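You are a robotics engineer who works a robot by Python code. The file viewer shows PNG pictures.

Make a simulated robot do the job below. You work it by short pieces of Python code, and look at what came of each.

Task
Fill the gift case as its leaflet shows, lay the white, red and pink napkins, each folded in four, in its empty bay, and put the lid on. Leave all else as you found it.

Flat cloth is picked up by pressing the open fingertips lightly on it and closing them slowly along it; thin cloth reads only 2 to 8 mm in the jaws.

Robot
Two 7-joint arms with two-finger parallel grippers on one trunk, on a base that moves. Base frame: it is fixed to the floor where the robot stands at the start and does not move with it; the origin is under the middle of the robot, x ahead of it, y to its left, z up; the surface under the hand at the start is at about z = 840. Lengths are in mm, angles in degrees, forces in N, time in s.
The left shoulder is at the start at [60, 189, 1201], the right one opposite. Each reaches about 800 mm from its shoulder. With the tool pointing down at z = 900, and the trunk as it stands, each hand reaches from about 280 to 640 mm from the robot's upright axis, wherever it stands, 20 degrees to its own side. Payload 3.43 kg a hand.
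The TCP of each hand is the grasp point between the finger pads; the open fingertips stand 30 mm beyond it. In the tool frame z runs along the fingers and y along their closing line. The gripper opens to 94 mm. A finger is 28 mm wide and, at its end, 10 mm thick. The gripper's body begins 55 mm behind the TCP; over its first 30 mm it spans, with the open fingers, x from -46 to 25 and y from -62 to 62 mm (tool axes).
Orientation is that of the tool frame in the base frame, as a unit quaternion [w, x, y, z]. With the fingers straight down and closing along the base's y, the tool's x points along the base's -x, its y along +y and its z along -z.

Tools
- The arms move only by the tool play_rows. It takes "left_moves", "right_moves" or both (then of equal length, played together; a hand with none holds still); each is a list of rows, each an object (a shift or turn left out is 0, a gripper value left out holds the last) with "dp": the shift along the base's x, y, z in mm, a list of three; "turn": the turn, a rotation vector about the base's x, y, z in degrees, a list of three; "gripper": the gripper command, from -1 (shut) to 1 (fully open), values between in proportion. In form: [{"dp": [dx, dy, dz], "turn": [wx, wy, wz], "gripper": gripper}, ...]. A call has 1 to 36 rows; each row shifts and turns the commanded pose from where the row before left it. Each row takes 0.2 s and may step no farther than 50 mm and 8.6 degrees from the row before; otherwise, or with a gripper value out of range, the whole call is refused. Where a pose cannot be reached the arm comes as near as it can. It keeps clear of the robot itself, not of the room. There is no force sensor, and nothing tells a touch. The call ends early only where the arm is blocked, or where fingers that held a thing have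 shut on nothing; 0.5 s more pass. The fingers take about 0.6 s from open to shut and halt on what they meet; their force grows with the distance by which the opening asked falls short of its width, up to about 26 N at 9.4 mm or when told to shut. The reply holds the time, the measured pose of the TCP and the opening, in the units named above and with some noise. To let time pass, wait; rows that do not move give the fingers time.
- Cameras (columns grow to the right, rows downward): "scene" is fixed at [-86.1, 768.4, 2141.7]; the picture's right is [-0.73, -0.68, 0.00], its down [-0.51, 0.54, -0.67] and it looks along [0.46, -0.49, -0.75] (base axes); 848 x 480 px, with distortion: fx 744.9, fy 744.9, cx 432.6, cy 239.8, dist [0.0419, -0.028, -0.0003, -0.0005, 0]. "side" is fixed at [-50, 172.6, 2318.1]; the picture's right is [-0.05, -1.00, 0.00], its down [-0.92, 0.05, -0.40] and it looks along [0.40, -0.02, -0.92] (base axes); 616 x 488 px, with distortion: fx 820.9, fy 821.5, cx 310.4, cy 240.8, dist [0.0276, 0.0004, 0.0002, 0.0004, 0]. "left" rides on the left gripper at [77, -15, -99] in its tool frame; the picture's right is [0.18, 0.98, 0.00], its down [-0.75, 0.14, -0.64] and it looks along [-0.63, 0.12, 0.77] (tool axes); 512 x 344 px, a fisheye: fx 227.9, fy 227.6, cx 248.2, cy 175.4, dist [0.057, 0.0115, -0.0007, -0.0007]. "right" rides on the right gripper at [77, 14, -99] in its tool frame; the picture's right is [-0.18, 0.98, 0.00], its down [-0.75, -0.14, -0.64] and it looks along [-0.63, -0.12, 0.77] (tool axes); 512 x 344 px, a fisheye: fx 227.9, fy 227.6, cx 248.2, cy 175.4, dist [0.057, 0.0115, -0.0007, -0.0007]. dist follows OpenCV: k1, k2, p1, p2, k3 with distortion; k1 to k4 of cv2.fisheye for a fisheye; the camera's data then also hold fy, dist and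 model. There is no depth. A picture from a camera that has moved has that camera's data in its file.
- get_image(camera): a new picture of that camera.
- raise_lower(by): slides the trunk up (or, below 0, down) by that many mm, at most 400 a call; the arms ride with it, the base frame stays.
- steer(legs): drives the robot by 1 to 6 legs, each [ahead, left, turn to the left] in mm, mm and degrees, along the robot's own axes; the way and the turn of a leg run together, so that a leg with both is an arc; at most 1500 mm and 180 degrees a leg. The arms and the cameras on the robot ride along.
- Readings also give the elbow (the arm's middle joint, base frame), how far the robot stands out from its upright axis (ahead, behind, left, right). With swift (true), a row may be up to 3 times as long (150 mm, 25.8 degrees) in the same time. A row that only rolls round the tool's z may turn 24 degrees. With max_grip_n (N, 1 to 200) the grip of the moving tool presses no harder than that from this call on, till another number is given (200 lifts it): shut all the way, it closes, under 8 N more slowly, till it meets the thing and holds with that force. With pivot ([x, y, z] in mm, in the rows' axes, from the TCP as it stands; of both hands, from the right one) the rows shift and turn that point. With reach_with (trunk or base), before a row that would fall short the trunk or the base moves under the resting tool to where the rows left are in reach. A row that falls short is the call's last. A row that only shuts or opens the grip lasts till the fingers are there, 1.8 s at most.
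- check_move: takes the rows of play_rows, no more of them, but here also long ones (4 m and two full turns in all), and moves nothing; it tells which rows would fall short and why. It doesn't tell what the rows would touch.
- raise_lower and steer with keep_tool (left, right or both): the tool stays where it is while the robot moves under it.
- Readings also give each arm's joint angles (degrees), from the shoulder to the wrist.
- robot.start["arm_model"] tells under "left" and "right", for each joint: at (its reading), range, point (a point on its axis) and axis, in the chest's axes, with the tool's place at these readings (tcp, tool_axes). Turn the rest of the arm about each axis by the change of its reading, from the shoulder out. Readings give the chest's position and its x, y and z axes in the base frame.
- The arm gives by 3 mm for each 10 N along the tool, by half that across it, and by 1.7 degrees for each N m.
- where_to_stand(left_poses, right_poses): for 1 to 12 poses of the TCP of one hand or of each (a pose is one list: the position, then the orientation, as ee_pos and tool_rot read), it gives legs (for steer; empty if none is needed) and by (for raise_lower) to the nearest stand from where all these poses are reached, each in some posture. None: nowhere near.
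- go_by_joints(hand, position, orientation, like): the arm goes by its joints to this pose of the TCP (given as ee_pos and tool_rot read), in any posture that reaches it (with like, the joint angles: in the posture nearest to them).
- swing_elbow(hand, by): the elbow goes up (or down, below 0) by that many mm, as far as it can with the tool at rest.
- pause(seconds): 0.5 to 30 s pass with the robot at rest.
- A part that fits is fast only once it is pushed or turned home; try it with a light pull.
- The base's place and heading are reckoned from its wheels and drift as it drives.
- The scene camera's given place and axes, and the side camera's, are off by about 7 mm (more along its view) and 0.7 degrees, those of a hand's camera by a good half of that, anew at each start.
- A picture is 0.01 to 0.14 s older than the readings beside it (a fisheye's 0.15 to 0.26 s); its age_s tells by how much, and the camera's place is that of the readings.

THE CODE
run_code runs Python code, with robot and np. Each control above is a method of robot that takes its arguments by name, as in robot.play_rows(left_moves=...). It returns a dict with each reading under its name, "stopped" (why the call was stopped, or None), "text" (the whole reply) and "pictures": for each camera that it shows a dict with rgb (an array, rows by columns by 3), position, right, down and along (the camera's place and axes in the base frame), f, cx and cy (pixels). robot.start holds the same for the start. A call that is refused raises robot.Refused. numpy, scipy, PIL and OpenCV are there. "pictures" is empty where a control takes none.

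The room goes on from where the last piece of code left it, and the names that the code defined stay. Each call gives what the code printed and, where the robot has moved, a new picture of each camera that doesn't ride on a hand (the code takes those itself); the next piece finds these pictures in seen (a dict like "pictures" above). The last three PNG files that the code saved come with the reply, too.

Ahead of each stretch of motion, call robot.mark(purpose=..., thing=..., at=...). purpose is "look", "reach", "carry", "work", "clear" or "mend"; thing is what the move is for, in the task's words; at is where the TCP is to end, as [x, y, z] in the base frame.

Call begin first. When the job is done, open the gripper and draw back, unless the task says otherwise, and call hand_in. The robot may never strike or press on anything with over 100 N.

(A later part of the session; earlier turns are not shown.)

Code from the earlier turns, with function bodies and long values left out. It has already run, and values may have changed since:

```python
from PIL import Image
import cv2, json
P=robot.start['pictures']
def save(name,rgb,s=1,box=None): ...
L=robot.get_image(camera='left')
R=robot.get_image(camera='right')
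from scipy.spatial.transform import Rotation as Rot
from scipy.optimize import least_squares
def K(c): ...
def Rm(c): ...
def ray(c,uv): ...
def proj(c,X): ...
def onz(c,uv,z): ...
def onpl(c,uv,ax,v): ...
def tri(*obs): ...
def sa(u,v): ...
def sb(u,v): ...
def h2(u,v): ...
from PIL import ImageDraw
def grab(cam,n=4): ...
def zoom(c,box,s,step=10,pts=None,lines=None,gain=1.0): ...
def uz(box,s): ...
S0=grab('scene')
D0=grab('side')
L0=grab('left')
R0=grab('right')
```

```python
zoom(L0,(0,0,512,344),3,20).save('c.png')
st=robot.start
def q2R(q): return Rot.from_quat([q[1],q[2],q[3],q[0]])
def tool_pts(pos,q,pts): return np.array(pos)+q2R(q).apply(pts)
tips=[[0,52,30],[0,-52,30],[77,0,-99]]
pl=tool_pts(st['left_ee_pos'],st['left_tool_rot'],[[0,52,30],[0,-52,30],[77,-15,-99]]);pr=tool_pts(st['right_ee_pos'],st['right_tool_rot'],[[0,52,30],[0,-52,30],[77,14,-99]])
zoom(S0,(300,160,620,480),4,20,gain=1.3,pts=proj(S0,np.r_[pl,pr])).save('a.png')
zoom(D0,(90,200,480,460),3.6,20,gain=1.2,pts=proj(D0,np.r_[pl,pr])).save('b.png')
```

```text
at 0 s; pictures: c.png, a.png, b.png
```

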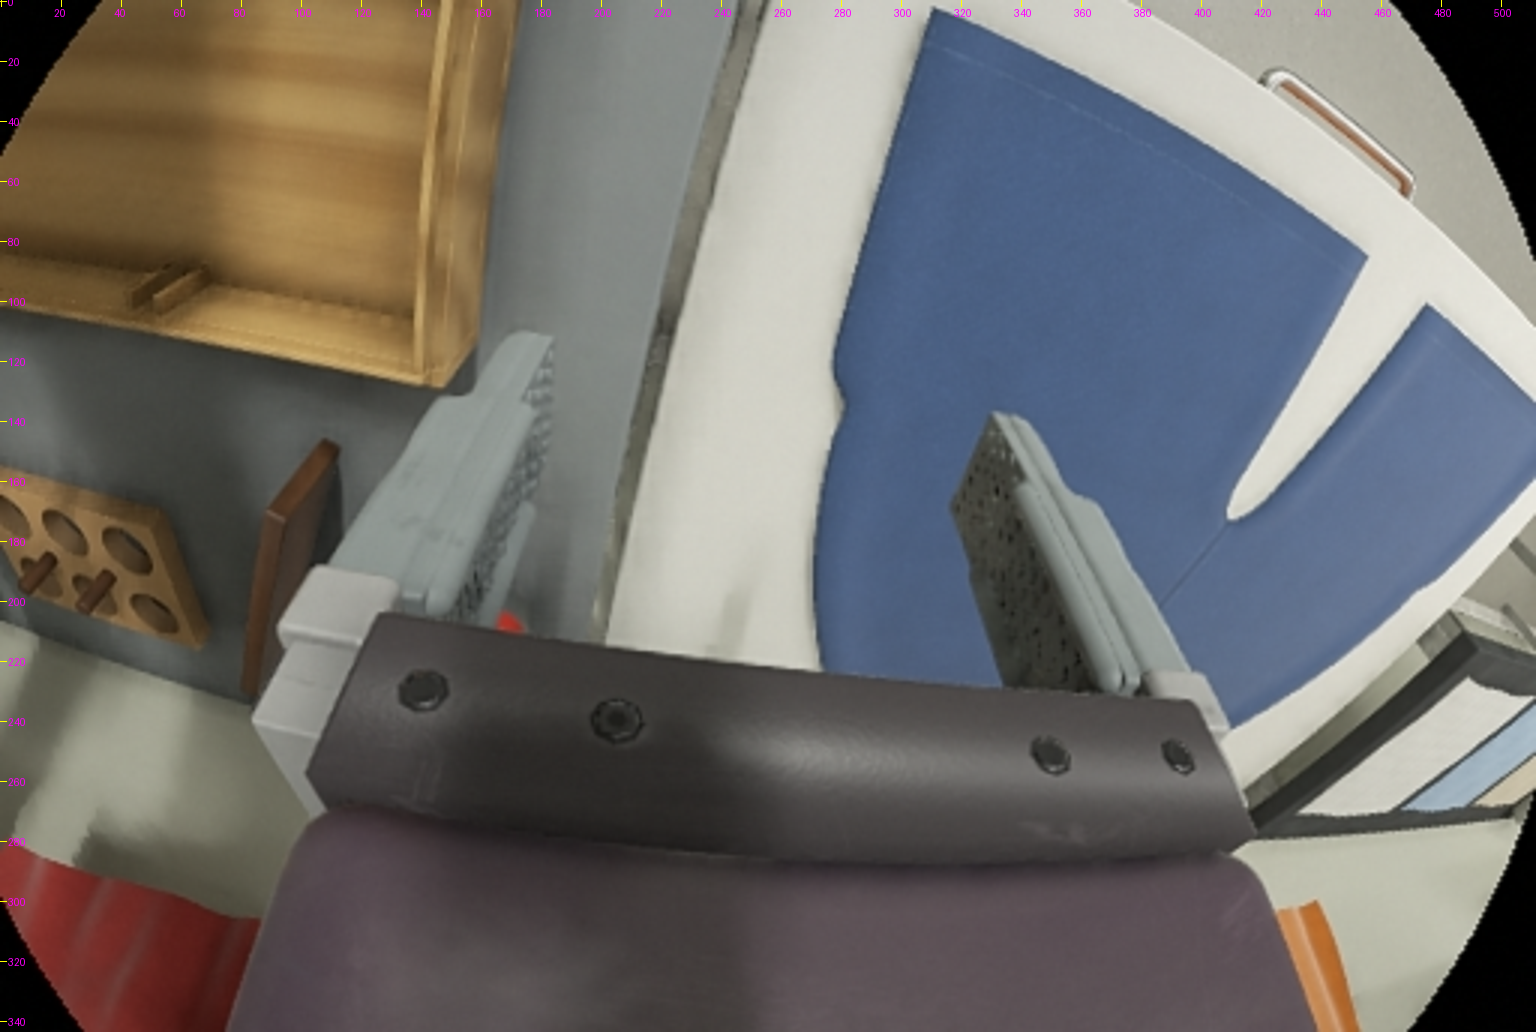

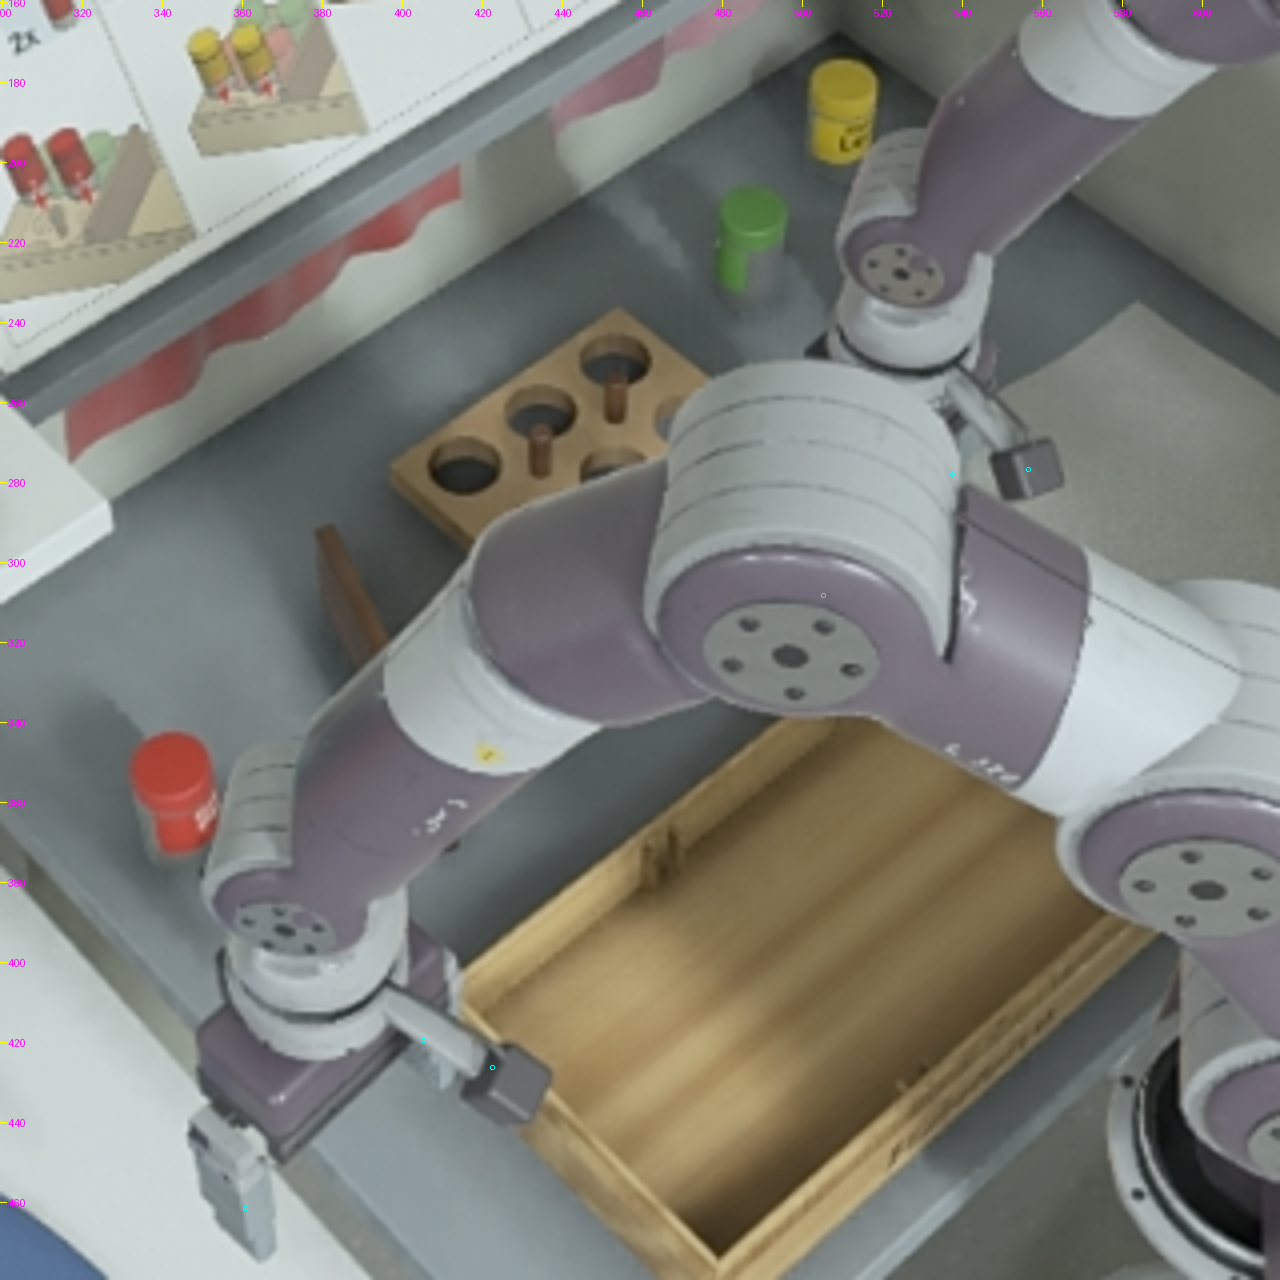

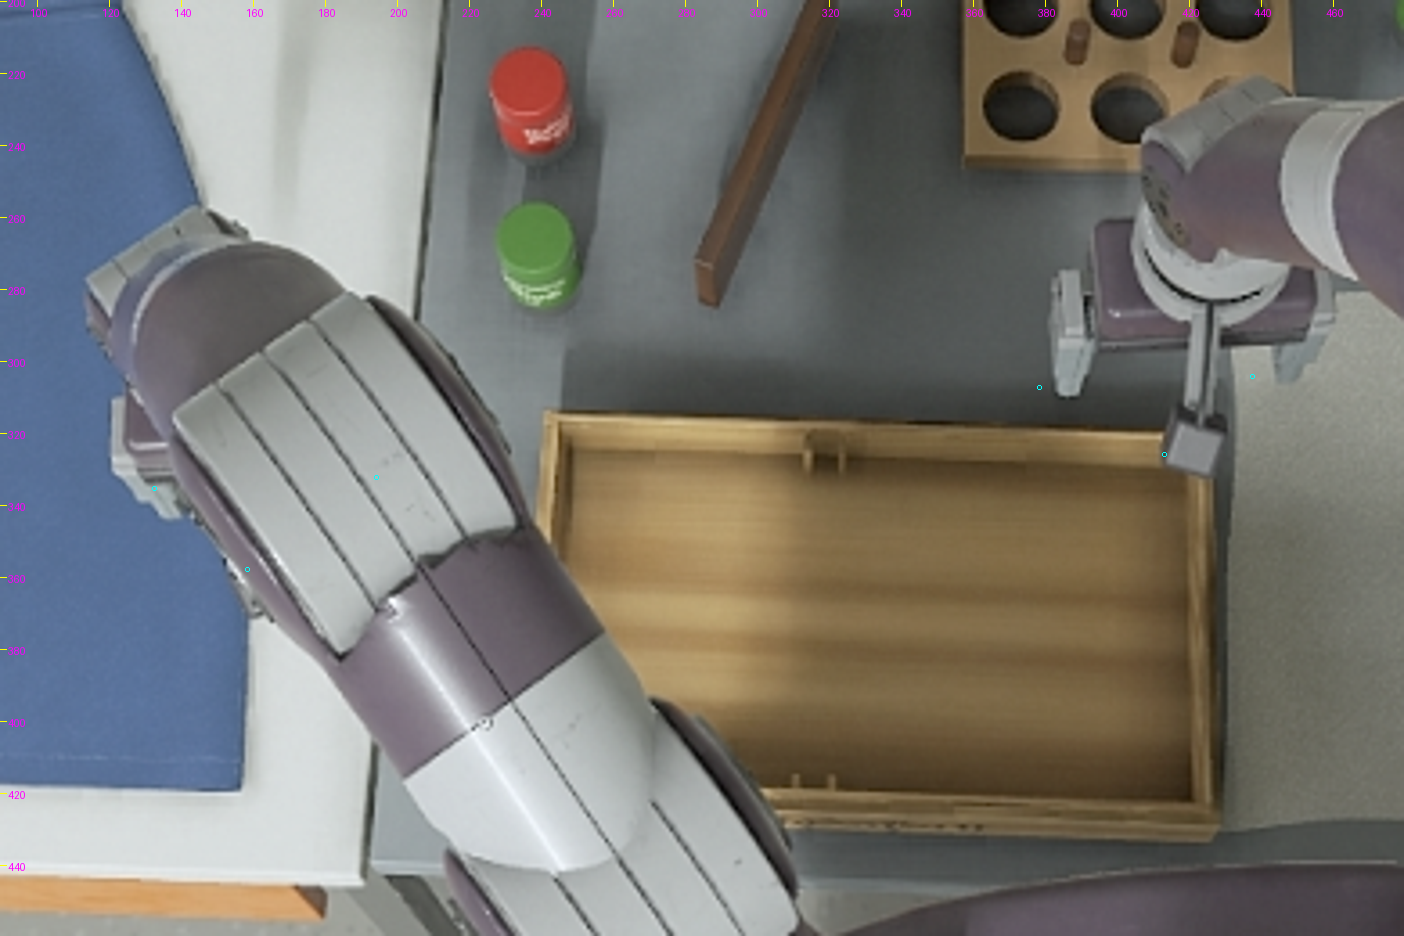

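```python
AM=st['arm_model']
def fk(hand,ang,chest_p,chest_ax):
    m=AM[hand];pts=np.array(m['point'],float);axs=np.array(m['axis'],float);tcp=np.array(m['tcp'],float);T=np.array(m['tool_axes'],float)
    d=np.radians(np.array(ang)-m['at'])
    for i in range(7):
        r=Rot.from_rotvec(axs[i]/np.linalg.norm(axs[i])*d[i]);o=pts[i].copy()
        pts[i+1:]=r.apply(pts[i+1:]-o)+o if i<6 else pts[i+1:]
        if i<6: axs[i+1:]=r.apply(axs[i+1:])
        tcp=r.apply(tcp-o)+o;T=r.apply(T)
    C=np.array(chest_ax,float)
    return pts@C+chest_p,axs@C,tcp@C+chest_p,T@C
JL=fk('left',st['left_joint angles'],st['chest position'],st['chest axes']);JR=fk('right',st['right_joint angles'],st['chest position'],st['chest axes'])
print(JL[0],JL[2],JR[0],JR[2])
zS=uz((300,160),4);zD=uz((190,140),3.2);zH=uz((0,0),3);zD2=uz((90,200),3.6)
VIEWS={'S':(S0,'scene'),'D':(D0,'side'),'L0':(L0,'left'),'R0':(R0,'right')}
OBS={
'trayFL':{'S':zS(391,466),'D':zD(538,152)},
'trayFR':{'S':zS(619,308),'D':zD(825,157)},
'trayNL':{'D':zD(536,331),'R0':zH(969,562)},
'hFL':{'S':zS(465,465),'D':zD(587,196),'L0':zH(155,615)},
'hFM':{'S':zS(541,411),'D':zD(682,197)},
'hFR':{'S':zS(615,360),'D':zD(776,198)},
'hNL':{'D':zD(587,286),'L0':zH(127,550),'R0':zH(905,603)},
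'hNM':{'D':zD(683,288),'L0':zH(64,532),'R0':zH(791,611)},
'pegL':{'S':zS(542,431),'D':zD(639,216),'L0':zH(85,608)},
'pegR':{'S':zS(616,378),'D':zD(737,218),'L0':zH(26,590)},
'redL':{'S':zS(171,765),'D':zD(150,263),'R0':zH(1389,607)},
'greenL':{'D':zD(156,402),'R0':zH(1460,480)},
'yelN':{'D':zD(1246,257),'R0':zH(234,711)},
'yelF':{'D':zD(1162,112),'S':zS(843,81)},
'greenR':{'D':zD(968,166),'S':zS(753,210)},
'divNtop':{'D':zD(306,427),'R0':zH(1326,458),'L0':zH(274,515)},
'divNbot':{'D':zD(310,462),'R0':zH(1249,383),'L0':zH(331,442)},
'divFtop':{'D':zD(415,171),'S':zS(324,527),'L0':zH(250,699)},
'caseFL':{'D':zD(168,559),'S':zS(461,978),'L0':zH(421,384)},
'napFR':{'S':zS(1138,302),'R0':zH(182,493)},
'shorts':{'D':zD2(240,790),'L0':zH(934,8)},
'knob':{'S':sa(745,163),'D':sb(1068,154)},
'leafBL':{'S':sa(126,757),'D':sb(62,340)},
'leafBR':{'S':sa(643,440),'D':sb(737,358)},
}
# known points (view, uv, X, axis or None, axis key)
KN=[('S',zS(262,1254),pl[0],None,None),('D',zD(629,540),pr[0],None,None),('D',zD(825,527),pr[1],None,None),
('S',zS(284,931),JL[0][5],JL[1][5],0),('S',zS(901,273),JR[0][5],JR[1][5],0),('D',zD(714,373),JR[0][5],JR[1][5],0),
('S',zS(789,656),JL[0][3],JL[1][3],1),('D',zD(985,524),JR[0][3],JR[1][3],1),('S',sa(1151,467),JR[0][3],JR[1][3],1),
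('S',zS(1207,889),JL[0][2],JL[1][2],2)]
def corr(c,p):
    # p: shift (camera axes), rotvec deg (camera axes)
    c2=dict(c);M=Rm(c);c2['position']=np.array(c['position'])+M.T@p[:3]
    M2=Rot.from_rotvec(np.radians(p[3:6])).as_matrix().T@M
    c2['right'],c2['down'],c2['along']=M2
    return c2
CAL={k:np.zeros(6) for k in('scene','side','left','right')}
PT={}
ZP={'napFR':(841,3),'divNbot':(840,3)}
def BA(verbose=True):
    global CAL,PT,VE
    names=[n for n in OBS if len(OBS[n])>=2];hv=[v for v in VIEWS if VIEWS[v][1] in('left','right')]
    X0=[PT.get(n,tri(*[(VIEWS[v][0],uv) for v,uv in OBS[n].items()])[0]) for n in names]
    x0=np.r_[np.concatenate([CAL[k] for k in('scene','side','left','right')]),[40,60,60],np.zeros(6*len(hv)),np.ravel(X0)]
    def un(x):
        cal=dict(zip(('scene','side','left','right'),x[:24].reshape(4,6)));off=x[24:27];ve=dict(zip(hv,x[27:27+6*len(hv)].reshape(-1,6)));X=dict(zip(names,x[27+6*len(hv):].reshape(-1,3)))
        cams={v:corr(c,cal[k]+ve.get(v,0)) for v,(c,k) in VIEWS.items()}
        return cal,off,ve,X,cams
    def f(x,rep=False):
        cal,off,ve,X,cams=un(x);r=[]
        for v in VIEWS:
            ns=[n for n in names if v in OBS[n]]
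            if not ns: continue
            e=np.atleast_2d(proj(cams[v],[X[n] for n in ns]))-np.array([OBS[n][v] for n in ns])
            r+=list(e.ravel()/(0.5 if v in'SD' else 0.9))
            if rep:
                for n,ee in zip(ns,e):
                    if np.hypot(*ee)>1.2: print(' res',v,n,ee)
        for v,uv,Xk,ax,k in KN:
            e=proj(cams[v],Xk+(ax*off[k] if ax is not None else 0))-uv; r+=list(e/1.8)
            if rep: print(' known',v,e)
        for k in cal: r+=list(cal[k]/(np.array([5,5,8,.5,.5,.5]) if k[0]=='s' else np.array([2.5,2.5,3,.3,.3,.3])))
        for v in ve: r+=list(ve[v]/np.array([1.7,1.7,1.7,.25,.25,.25]))
        for n,(z,s) in ZP.items():
            if n in X: r.append((X[n][2]-z)/s)
        return np.array(r)
    s=least_squares(f,x0,loss='soft_l1',f_scale=2.0)
    cal,off,ve,X,cams=un(s.x);CAL=cal;PT=X;VE=ve
    if verbose:
        f(s.x,True);print('cost',s.cost,off)
        for k in cal: print(k,np.round(cal[k],2).tolist())
        for k in ve: print(k,np.round(ve[k],2).tolist())
        for n in X: print(n,X[n])
    return cams
CAMS=BA()
```

```text
[[  60.1  189.  1100.5]
 [  60.1  189.  1200.5]
 [ 116.1  226.5 1344.2]
 [ 228.8  301.8 1433.9]
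 [ 290.8  343.4 1378.1]
 [ 370.4  396.7 1221.1]
 [ 371.   397.  1151.1]] [ 372.   397.5 1016.1] [[  60.1 -188.7 1100.5]
 [  60.1 -188.7 1200.5]
 [ 135.4 -153.1 1335.7]
 [ 264.5  -92.1 1413.2]
 [ 329.5  -61.4 1353.8]
 [ 409.   -23.8 1192.3]
 [ 409.1  -23.7 1122.3]] [409.4 -23.5 987.3]
 res S caseFL [-2.3  0.5]
 res L0 caseFL [-2.6  0.3]
 known S [-3.9 -7.1]
 known D [-1.1 -5.2]
 known D [-2.8 -4.6]
 known S [ 1.  -2.3]
 known S [1.9 1.3]
 known D [-0.4  3.8]
 known S [ 1.9 -0.7]
 known D [-0.4  0.8]
 known S [0.8 0.2]
 known S [2.2 0. ]
cost 48.199696974281956 [35.5 46.4 51.1]
scene [6.56, -4.16, -10.58, 0.19, -0.07, 0.73]
side [-1.26, 7.43, 3.63, 0.04, -0.37, 0.46]
left [-6.29, -0.26, 1.09, 0.18, 0.26, 0.14]
right [1.46, 2.21, -1.15, -0.31, 0.03, 0.16]
L0 [-2.14, -0.12, 0.35, 0.13, 0.18, 0.1]
R0 [0.66, 0.97, -0.36, -0.21, 0.02, 0.11]
trayFL [692.3  49.8 854.2]
trayFR [ 679.3 -128.4  850.6]
trayNL [570.9  60.3 856.5]
hFL [659.8  22.4 856.3]
hFM [656.  -36.2 854.7]
hFR [651.7 -94.1 853.9]
hNL [598.4  27.3 854.5]
hNM [593.6 -30.8 853.9]
pegL [627.8  -4.8 887.7]
pegR [623.9 -63.1 886.5]
redL [605.2 289.2 909.5]
greenL [515.8 286.6 912.5]
yelN [ 571.  -354.4  905.6]
yelF [ 671.2 -323.7  902.1]
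greenR [ 640.9 -201.6  904.3]
divNtop [498.6 201.4 903.5]
divNbot [499.6 201.3 842.6]
divFtop [660.2 129.3 902.2]
caseFL [420.7 281.9 908.8]
napFR [ 459.8 -345.1  841.4]
shorts [266.9 452.9 798.5]
knob [ 643.8 -236.  1315.9]
leafBL [ 600.4  336.5 1250.7]
leafBR [ 568.4  -51.6 1242.8]
at 0 s; pictures: none, as the robot has not moved
```

```python
pl=tool_pts(st['left_ee_pos'],st['left_tool_rot'],[[11,55,30]]);pr=tool_pts(st['right_ee_pos'],st['right_tool_rot'],[[11,52,30],[11,-52,30]])
KN[0]=('S',zS(264,1259),pl[0],None,None);KN[1]=('D',zD(629,543),pr[0],None,None);KN[2]=('D',zD(825,530),pr[1],None,None)
del OBS['caseFL']['L0']
CAMS=BA()
Sc,Dc=CAMS['S'],CAMS['D']
for n,uv in dict(FL=zD(168,559),NR=zD(757,908)).items(): print(n,onz(Dc,uv,905))
print('case NL',onz(Sc,zS(718,1275),905))
print('nap',onz(Dc,zD(770,928),841),onz(CAMS['R0'],zH(664,444),841))
print('table',[onz(Dc,uv,840) for uv in (zD(97,27),zD(1267,60),zD(1336,725),zD2(372,860))],onz(Sc,zS(838,35),840))
print('red nap bottom left', tri((Sc,zS(70,460)),(CAMS['R0'],zH(1349,906))))
```

```text
known S [-2.5 -2.4]
 known D [-0.5 -1.5]
 known D [-2.2 -1. ]
 known S [-0.  -1.9]
 known S [1.6 1.2]
 known D [-0.3  2.6]
 known S [1.8 0.1]
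 known D [-0.4 -0.5]
 known S [1.4 0.2]
 known S [2.1 0. ]
cost 23.953364823937477 [35.2 45.8 49.1]
scene [5.24, -7.11, -6.44, 0.04, 0.03, 0.57]
side [-1.34, 6.18, 0.22, -0.1, -0.38, 0.42]
left [-2.5, -2.37, 1.02, 0.17, 0.03, 0.07]
right [1.07, 1.02, -2.33, -0.28, 0.08, 0.11]
L0 [-1.09, -1.04, 0.33, 0.11, 0.02, 0.05]
R0 [0.49, 0.47, -0.71, -0.19, 0.05, 0.08]
trayFL [688.5  50.6 855.9]
trayFR [ 676.5 -127.9  850.8]
trayNL [568.2  60.8 856.3]
hFL [656.6  23.  857. ]
hFM [652.8 -35.6 855.8]
hFR [648.7 -93.6 854.5]
hNL [595.7  27.8 854.4]
hNM [590.7 -30.3 854.2]
pegL [625.   -4.3 888.3]
pegR [621.  -62.5 887.3]
redL [601.8 289.3 910.6]
greenL [513.1 287.4 912.2]
yelN [ 569.  -354.5  905.1]
yelF [ 669.7 -324.1  900.4]
greenR [ 638.8 -201.5  903.7]
divNtop [496.4 202.4 902.3]
divNbot [497.1 202.3 841.6]
divFtop [657.2 129.9 902.7]
caseFL [412.9 281.9 921.6]
napFR [ 458.2 -345.1  841.3]
shorts [264.2 455.  794.8]
knob [ 644.8 -237.3 1312.9]
leafBL [ 597.   337.1 1253.1]
leafBR [ 567.5  -51.5 1242. ]
FL [420.1 283.4 905. ]
NR [206.7 -25.3 905. ]
case NL [236.2 304.  905. ]
nap [207.2 -40.2 841. ] [487.6 -70.4 841. ]
table [array([804.4, 325.5, 840. ]), array([ 733.4, -417.8,  840. ]), array([ 303.4, -374.7,  840. ]), array([216.5, 380.9, 840. ])] [ 736.  -408.2  840. ]
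red nap bottom left (array([ 703. ,  247.9, 1027. ]), array([0.6, 0.6]))
at 0 s; pictures: none, as the robot has not moved
```

```python
RD=Rot.from_quat([0,1,0,0])
def ori(yaw=0,tilt=0,roll=0):
    # yaw about z; tilt>0: fingers lean forward (along the yawed x); roll about tool z
    return Rot.from_euler('z',yaw,degrees=True)*Rot.from_euler('y',-tilt,degrees=True)*RD*Rot.from_euler('z',roll,degrees=True)
def R2q(r): q=r.as_quat(); return [float(q[3]),float(q[0]),float(q[1]),float(q[2])]
r=robot.check_move(left_moves=[{'dp':[204,-232,-125],'turn':[0,0,-24]}])
print(r['text']); print(r.keys())
r=robot.check_move(right_moves=[{'dp':[212,-10,-95],'turn':[0,0,-4]}])
print(r['text'])
zoom(D0,(295,305,345,340),20,5,gain=1.2).save('a.png')
zoom(D0,(290,400,340,435),20,5,gain=1.2).save('b.png')
zoom(S0,(270,130,530,300),5,10,gain=1.2).save('c.png')
```

```text
every row is in reach
dict_keys(['stopped', 'text', 'every row is in reach', 'pictures'])
right hand would fall short: row 1 (row 1: joint 6 at its end (1 is at the shoulder); short by 24.0 mm and 0.0 degrees; no clear posture reaches the last pose from here; it does with the base 100.0 mm ahead and 0.0 to the left; it does with the tool turned by [10.0, -11.0, 0.0] degrees about the base axes; with reach_with the robot looks for a place from which the rows are in reach)
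at 0 s; pictures: scene, side, a.png, b.png, c.png
```

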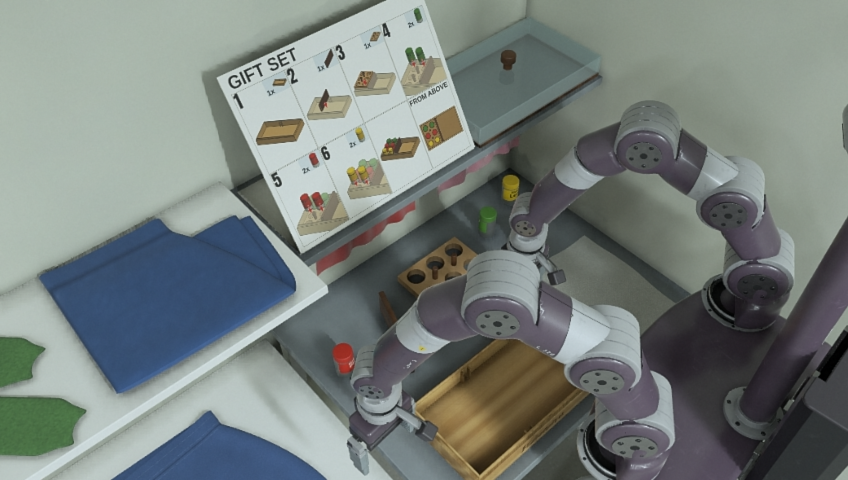

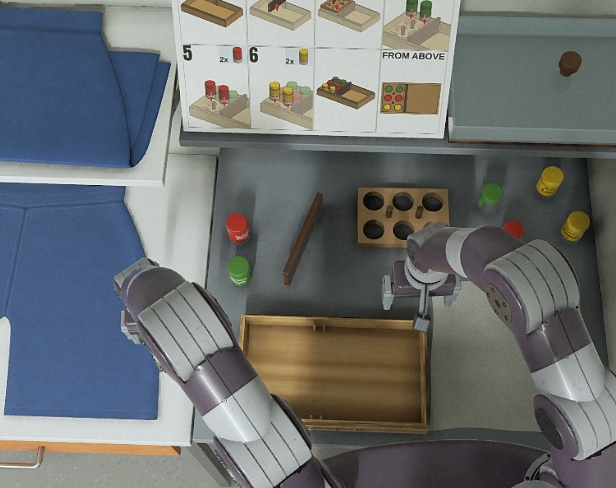

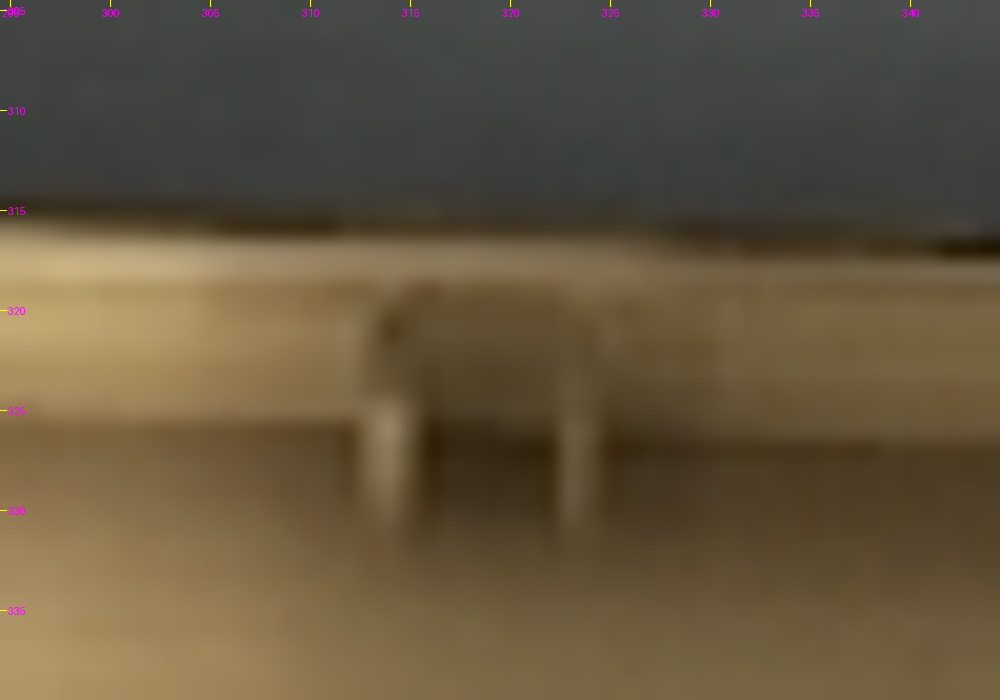

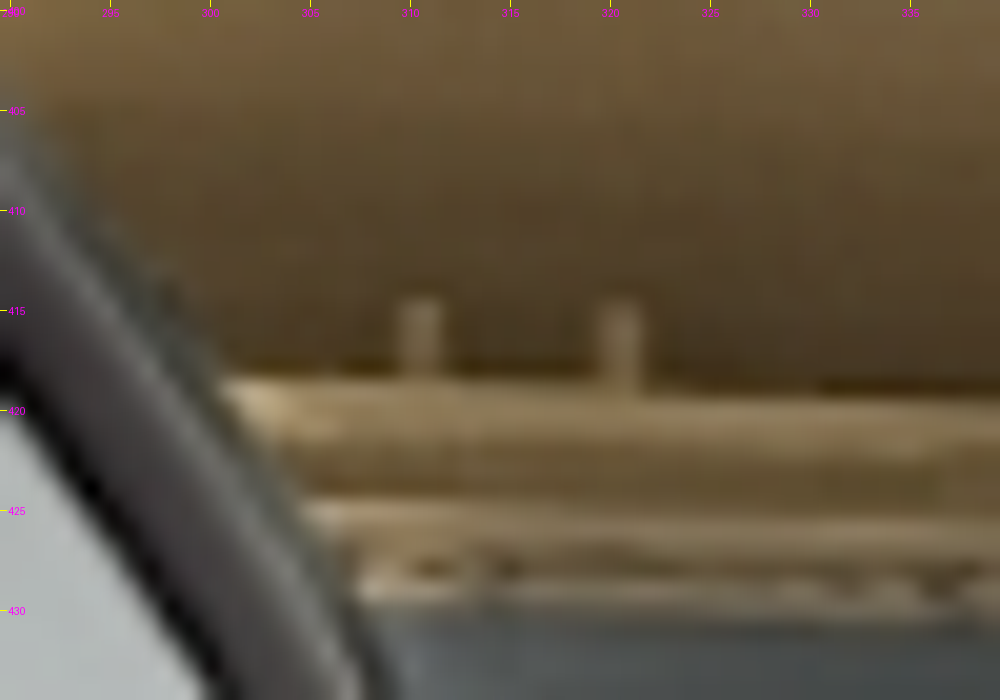

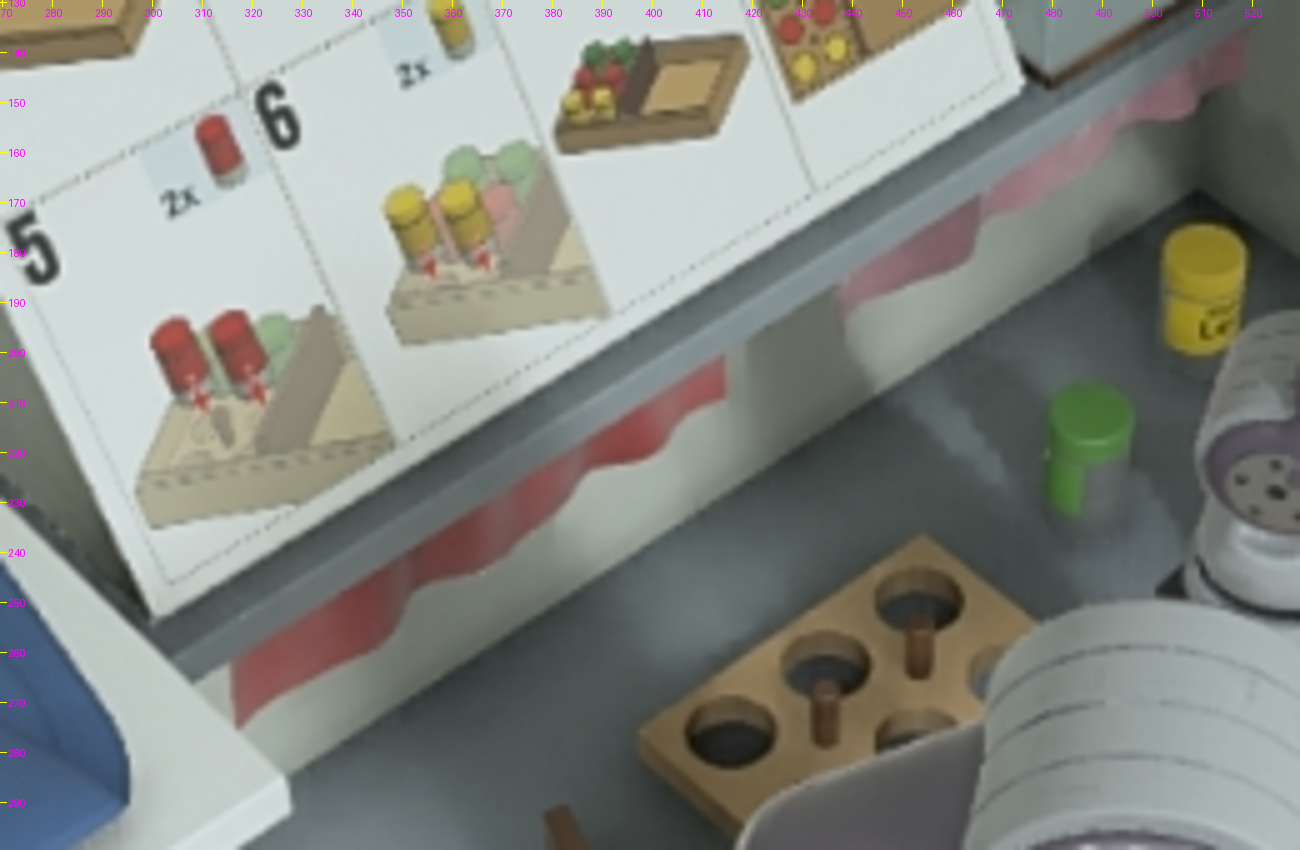

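```python
zc=uz((270,130),5)
print('white shelf corner',tri((Sc,zc(287,778)),(Dc,(163,181))))
# table frame
TH=np.radians(-5.3);U=np.array([np.cos(TH),np.sin(TH),0]);V=np.array([-np.sin(TH),np.cos(TH),0])
def tuv(p): p=np.array(p);return np.array([p@U,p@V,p[2]])
def onu(c,uv,u):
    o,d=ray(c,uv); return o+d*(u-o@U)/(d@U)
def line_uz(*obs):
    A=[];b=[]
    for c,uv in obs:
        o,d=ray(c,uv);o=tuv(o);d=tuv(d);n=np.array([d[2],-d[0]]);n/=np.linalg.norm(n);A.append(n);b.append(n@o[[0,2]])
    return np.linalg.lstsq(np.array(A),np.array(b),rcond=None)[0]
print('shelf front top',line_uz((Sc,zc(700,312)),(Dc,sb(600,377))),'bottom',line_uz((Sc,zc(700,365)),(Dc,sb(600,393))))
print([tuv(PT[k]) for k in('leafBL','leafBR','knob')])
for z in (880,890,900):
    print(z,'far rib',onz(Dc,(318.6,324.5),z),'near rib',onz(Dc,(315.5,414.3),z),onz(Dc,(310.5,416),z)-onz(Dc,(320.5,416.3),z))
u0=tuv([703,247.9,1027])[0];print(u0)
for uv in[(240,726),(725,398),(845,315),(1245,82)]: print(tuv(onu(Sc,zc(*uv),u0)))
zoom(R0,(370,45,440,100),14,5).save('a.png')
zoom(L0,(30,75,170,140),9,10).save('b.png')
zoom(S0,(400,350,560,480),8,10,gain=1.3).save('c.png')
```

```text
white shelf corner (array([ 504. ,  363.4, 1271.6]), array([0.4, 0.4]))
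shelf front top [ 540.3 1266.7] bottom [ 555.6 1222. ]
[array([ 563.3,  390.8, 1253.1]), array([ 569.8,    1.1, 1242. ]), array([ 664. , -176.7, 1312.9])]
880 far rib [400.4 146.2 880. ] near rib [237.8 161.6 880. ] [ 1.5 17.4  0. ]
890 far rib [397.2 146.4 890. ] near rib [235.8 161.6 890. ] [ 1.5 17.2  0. ]
900 far rib [394.1 146.6 900. ] near rib [233.7 161.7 900. ] [ 1.5 17.1  0. ]
677.0957941957586
[ 677.1  310.6 1026.4]
[ 677.1   60.1 1036. ]
[ 677.1   -7.6 1039.6]
[ 677.1 -254.4 1024.9]
at 0 s; pictures: a.png, b.png, c.png
```

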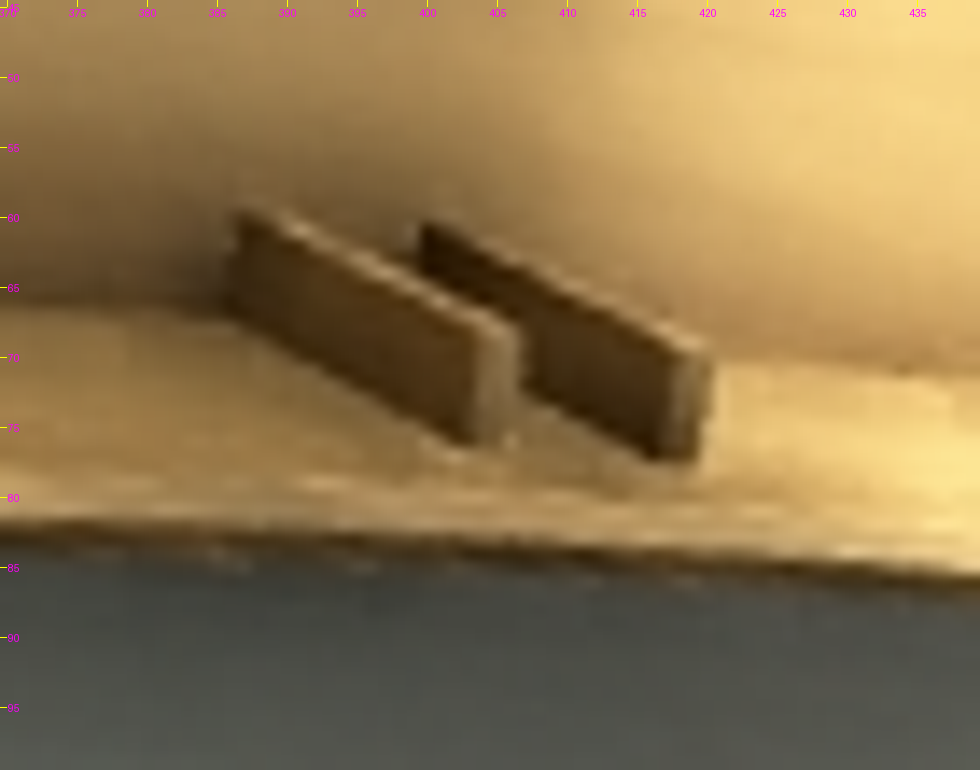

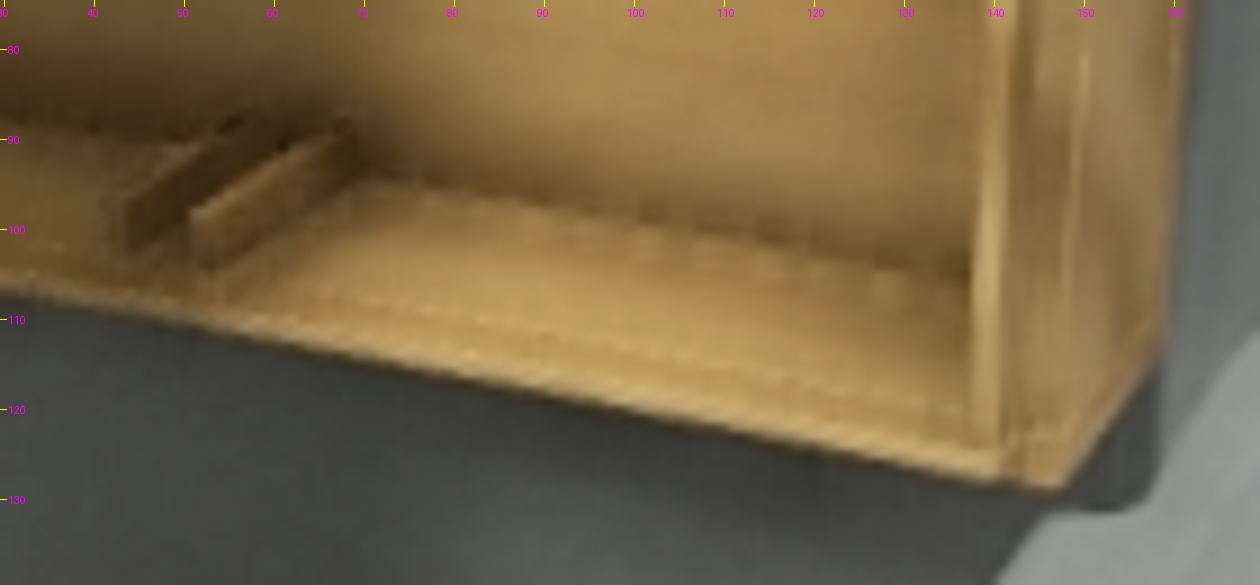

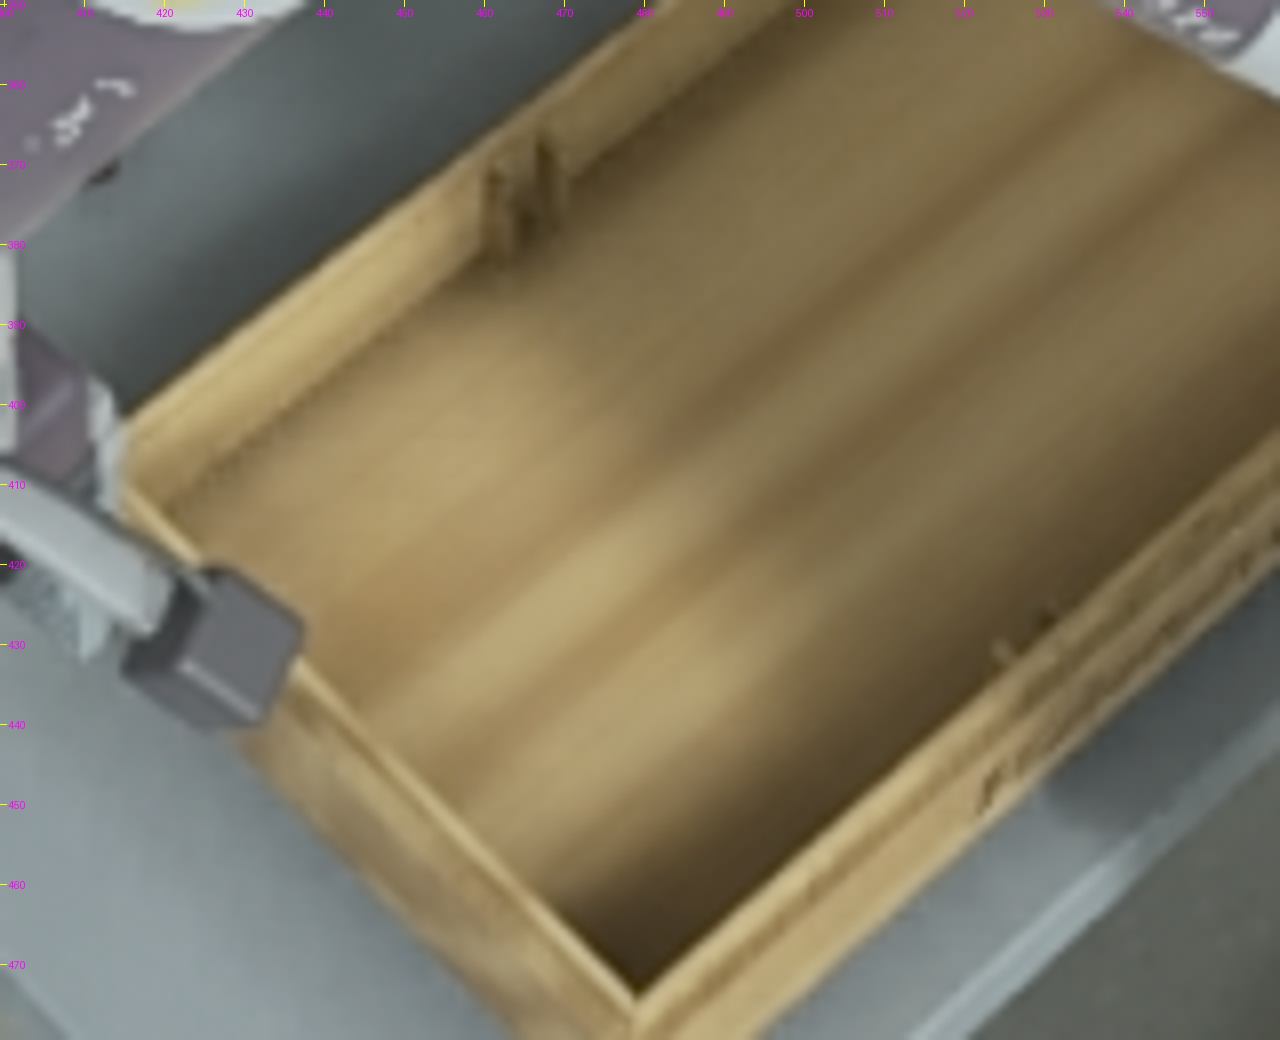

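```python
from scipy.spatial.transform import Slerp
CMD={h:[np.array(st[h+'_ee_pos'],float),q2R(st[h+'_tool_rot']),1.0] for h in('left','right')}
LAST=st
def gap(mm): return float(np.clip(mm/47.-1,-1,1))
def path(hand,wps,v=42,w=7.5,rad=35,start=None,ease=True):
    """wps: list of (pos or None, Rot or None, grip or None); rounded polyline, eased"""
    cur=list(start or CMD[hand]);Ps=[np.array(cur[0],float)];Rs=[cur[1]];Gs=[cur[2]]
    for wp in wps:
        wp=list(wp)+[None]*(3-len(wp))
        Ps.append(Ps[-1] if wp[0] is None else np.array(wp[0],float));Rs.append(Rs[-1] if wp[1] is None else wp[1]);Gs.append(Gs[-1] if wp[2] is None else wp[2])
    Ps=np.array(Ps);seg=[max(np.linalg.norm(Ps[i+1]-Ps[i])/v,np.degrees((Rs[i+1]*Rs[i].inv()).magnitude())/w,1e-3) for i in range(len(Ps)-1)]
    T=np.r_[0,np.cumsum(seg)];sl=Slerp(T,Rot.concatenate(Rs));tot=T[-1]
    lin=lambda t:np.array([np.interp(t,T,Ps[:,k]) for k in range(3)])
    def pos(t):
        for i in range(1,len(T)-1):
            h=min(rad/v,seg[i-1]/2,seg[i]/2)
            if abs(t-T[i])<h:
                s=(t-T[i]+h)/(2*h);return (1-s)**2*lin(T[i]-h)+2*s*(1-s)*Ps[i]+s*s*lin(T[i]+h)
        return lin(t)
    n=max(1,int(np.ceil(tot)))
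    wts=np.ones(n)
    if ease and tot>0.6:
        n=max(2,int(np.ceil(tot+1)));wts=np.ones(n);wts[0]=.55;wts[-1]=.45
    ts=np.minimum(np.cumsum(wts)/wts.sum()*tot,tot)
    return [(pos(t),sl([t])[0],float(np.interp(t,T,Gs))) for t in ts]
def torows(hand,poses):
    p,r,g=CMD[hand];rows=[]
    for q,s,gg in poses:
        rows.append({'dp':[float(x) for x in(q-p)],'turn':[float(x) for x in np.degrees((s*r.inv()).as_rotvec())],'gripper':float(gg)});p,r=q,s
    return rows
def padp(hand,poses,n): 
    last=poses[-1] if poses else tuple(CMD[hand]);return list(poses)+[last]*(n-len(poses))
def show(r):
    for h in('left','right'):
        e=np.degrees((q2R(r[h+'_tool_rot'])*CMD[h][1].inv()).as_rotvec())
        print(h,np.array(r[h+'_ee_pos']),'err',np.array(r[h+'_ee_pos'])-CMD[h][0],e,'gap',r[h+'_finger_gap'],'J',r[h+'_joint angles'],'elb',r[h+'_elbow'])
    print('t',r['time_s'],'chest',r['chest position'],'stopped',r['stopped'])
def check(left=None,right=None):
    n=max(len(left or[]),len(right or[]));kw={}
    for h,ps in(('left',left),('right',right)):
        if ps:
            ps=padp(h,ps,n)
            if n>36: ps=[ps[i] for i in np.unique(np.round(np.linspace(0,n-1,36)).astype(int))]
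            kw[h+'_moves']=torows(h,ps)
    t=robot.check_move(**kw)['text'];return t
def play(left=None,right=None,quiet=False,**kw0):
    global LAST
    n=max(len(left or[]),len(right or[]));PS={h:padp(h,ps,n) for h,ps in(('left',left),('right',right)) if ps}
    for i in range(0,n,36):
        kw={h+'_moves':torows(h,ps[i:i+36]) for h,ps in PS.items()}
        r=robot.play_rows(**kw,**kw0);LAST=r
        for h,ps in PS.items(): CMD[h]=list(ps[i:i+36][-1])
        if r['stopped']:
            show(r);print(r['text'][:600])
            for h in PS: CMD[h][0]=np.array(r[h+'_ee_pos'],float);CMD[h][1]=q2R(r[h+'_tool_rot'])
            raise RuntimeError('stopped: '+str(r['stopped']))
    if not quiet: show(r)
    return r
def grip(hand,g,n=1): return [(CMD[hand][0],CMD[hand][1],g)]*n
def mark(purpose,thing,at): robot.mark(purpose=purpose,thing=thing,at=[float(x) for x in at])
def hcam(hand,n=3):
    import time; time.sleep(0.3)
    return grab(hand,n)
pl_=path('left',[([470,214,1000],ori(-24.2),gap(60))])
print(check(pl_))
mark('reach','divider',[566,171,893])
play(pl_)
L1=hcam('left');zoom(L1,(0,0,512,344),3,20).save('a.png')
```

```text
every row is in reach
left [ 469.4  213.9 1000.4] err [-0.6 -0.1  0.4] [ 0.1 -0.2  0.2] gap 60.2 J [3.4, 31.8, 18.0, 96.1, -0.1, 33.8, -27.3] elb [286.9, 201.9, 1412.0]
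right [411.  -22.7 986.6] err [ 0.2 -0.1  0.3] [-0.   0.1  0.1] gap 94.1 J [-25.3, 31.6, 17.6, 102.2, 0.0, 28.6, 25.2] elb [264.0, -92.0, 1413.0]
t 1.8 chest [2.3, 0.7, 1200.1] stopped None
at 2 s; pictures: scene, side, a.png
```

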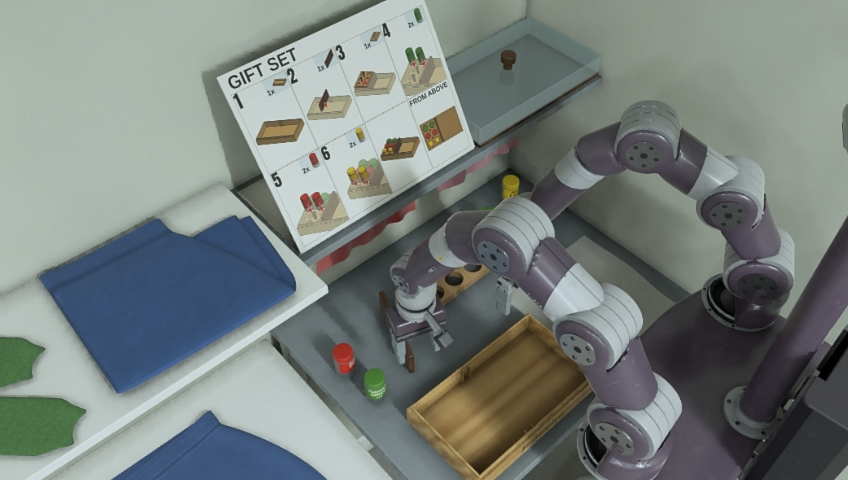

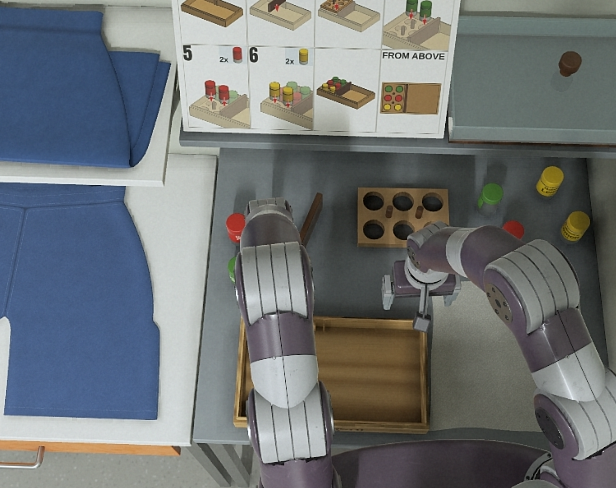

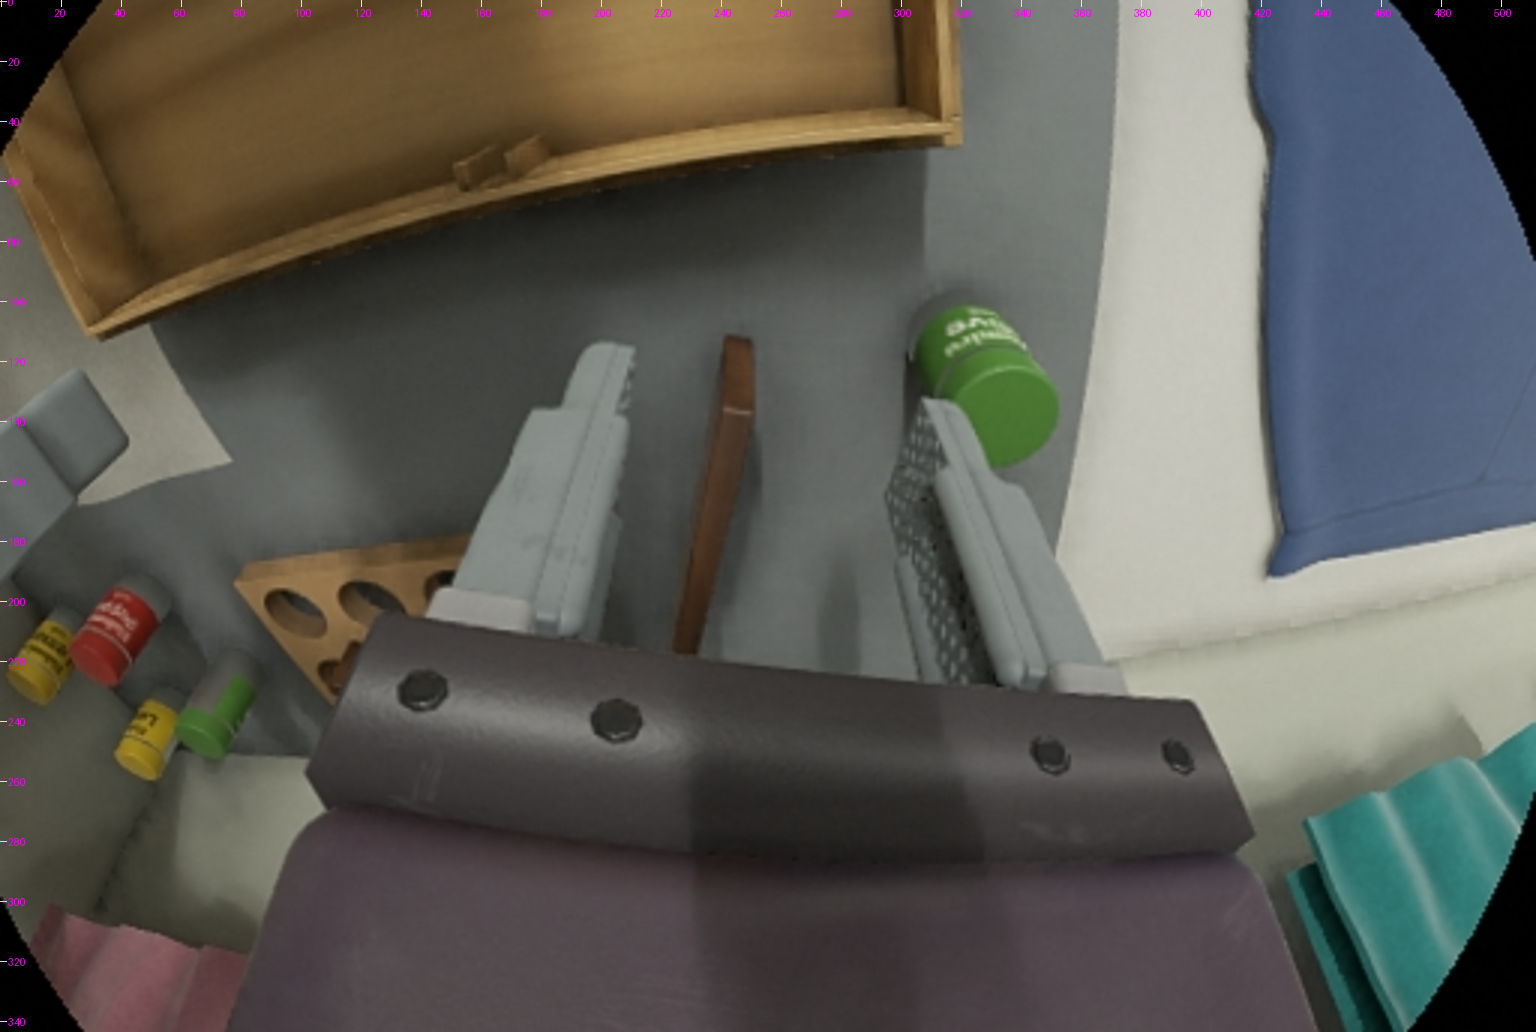

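```python
S1=grab('scene');D1=grab('side');R1=grab('right');st1=LAST
zoom(L1,(135,30,265,150),9,10).save('a.png')
zoom(S1,(350,280,610,480),5,10,gain=1.3).save('b.png')
zoom(D1,(225,305,445,445),6,10,gain=1.2).save('c.png')
```

```text
at 2 s; pictures: a.png, b.png, c.png
```

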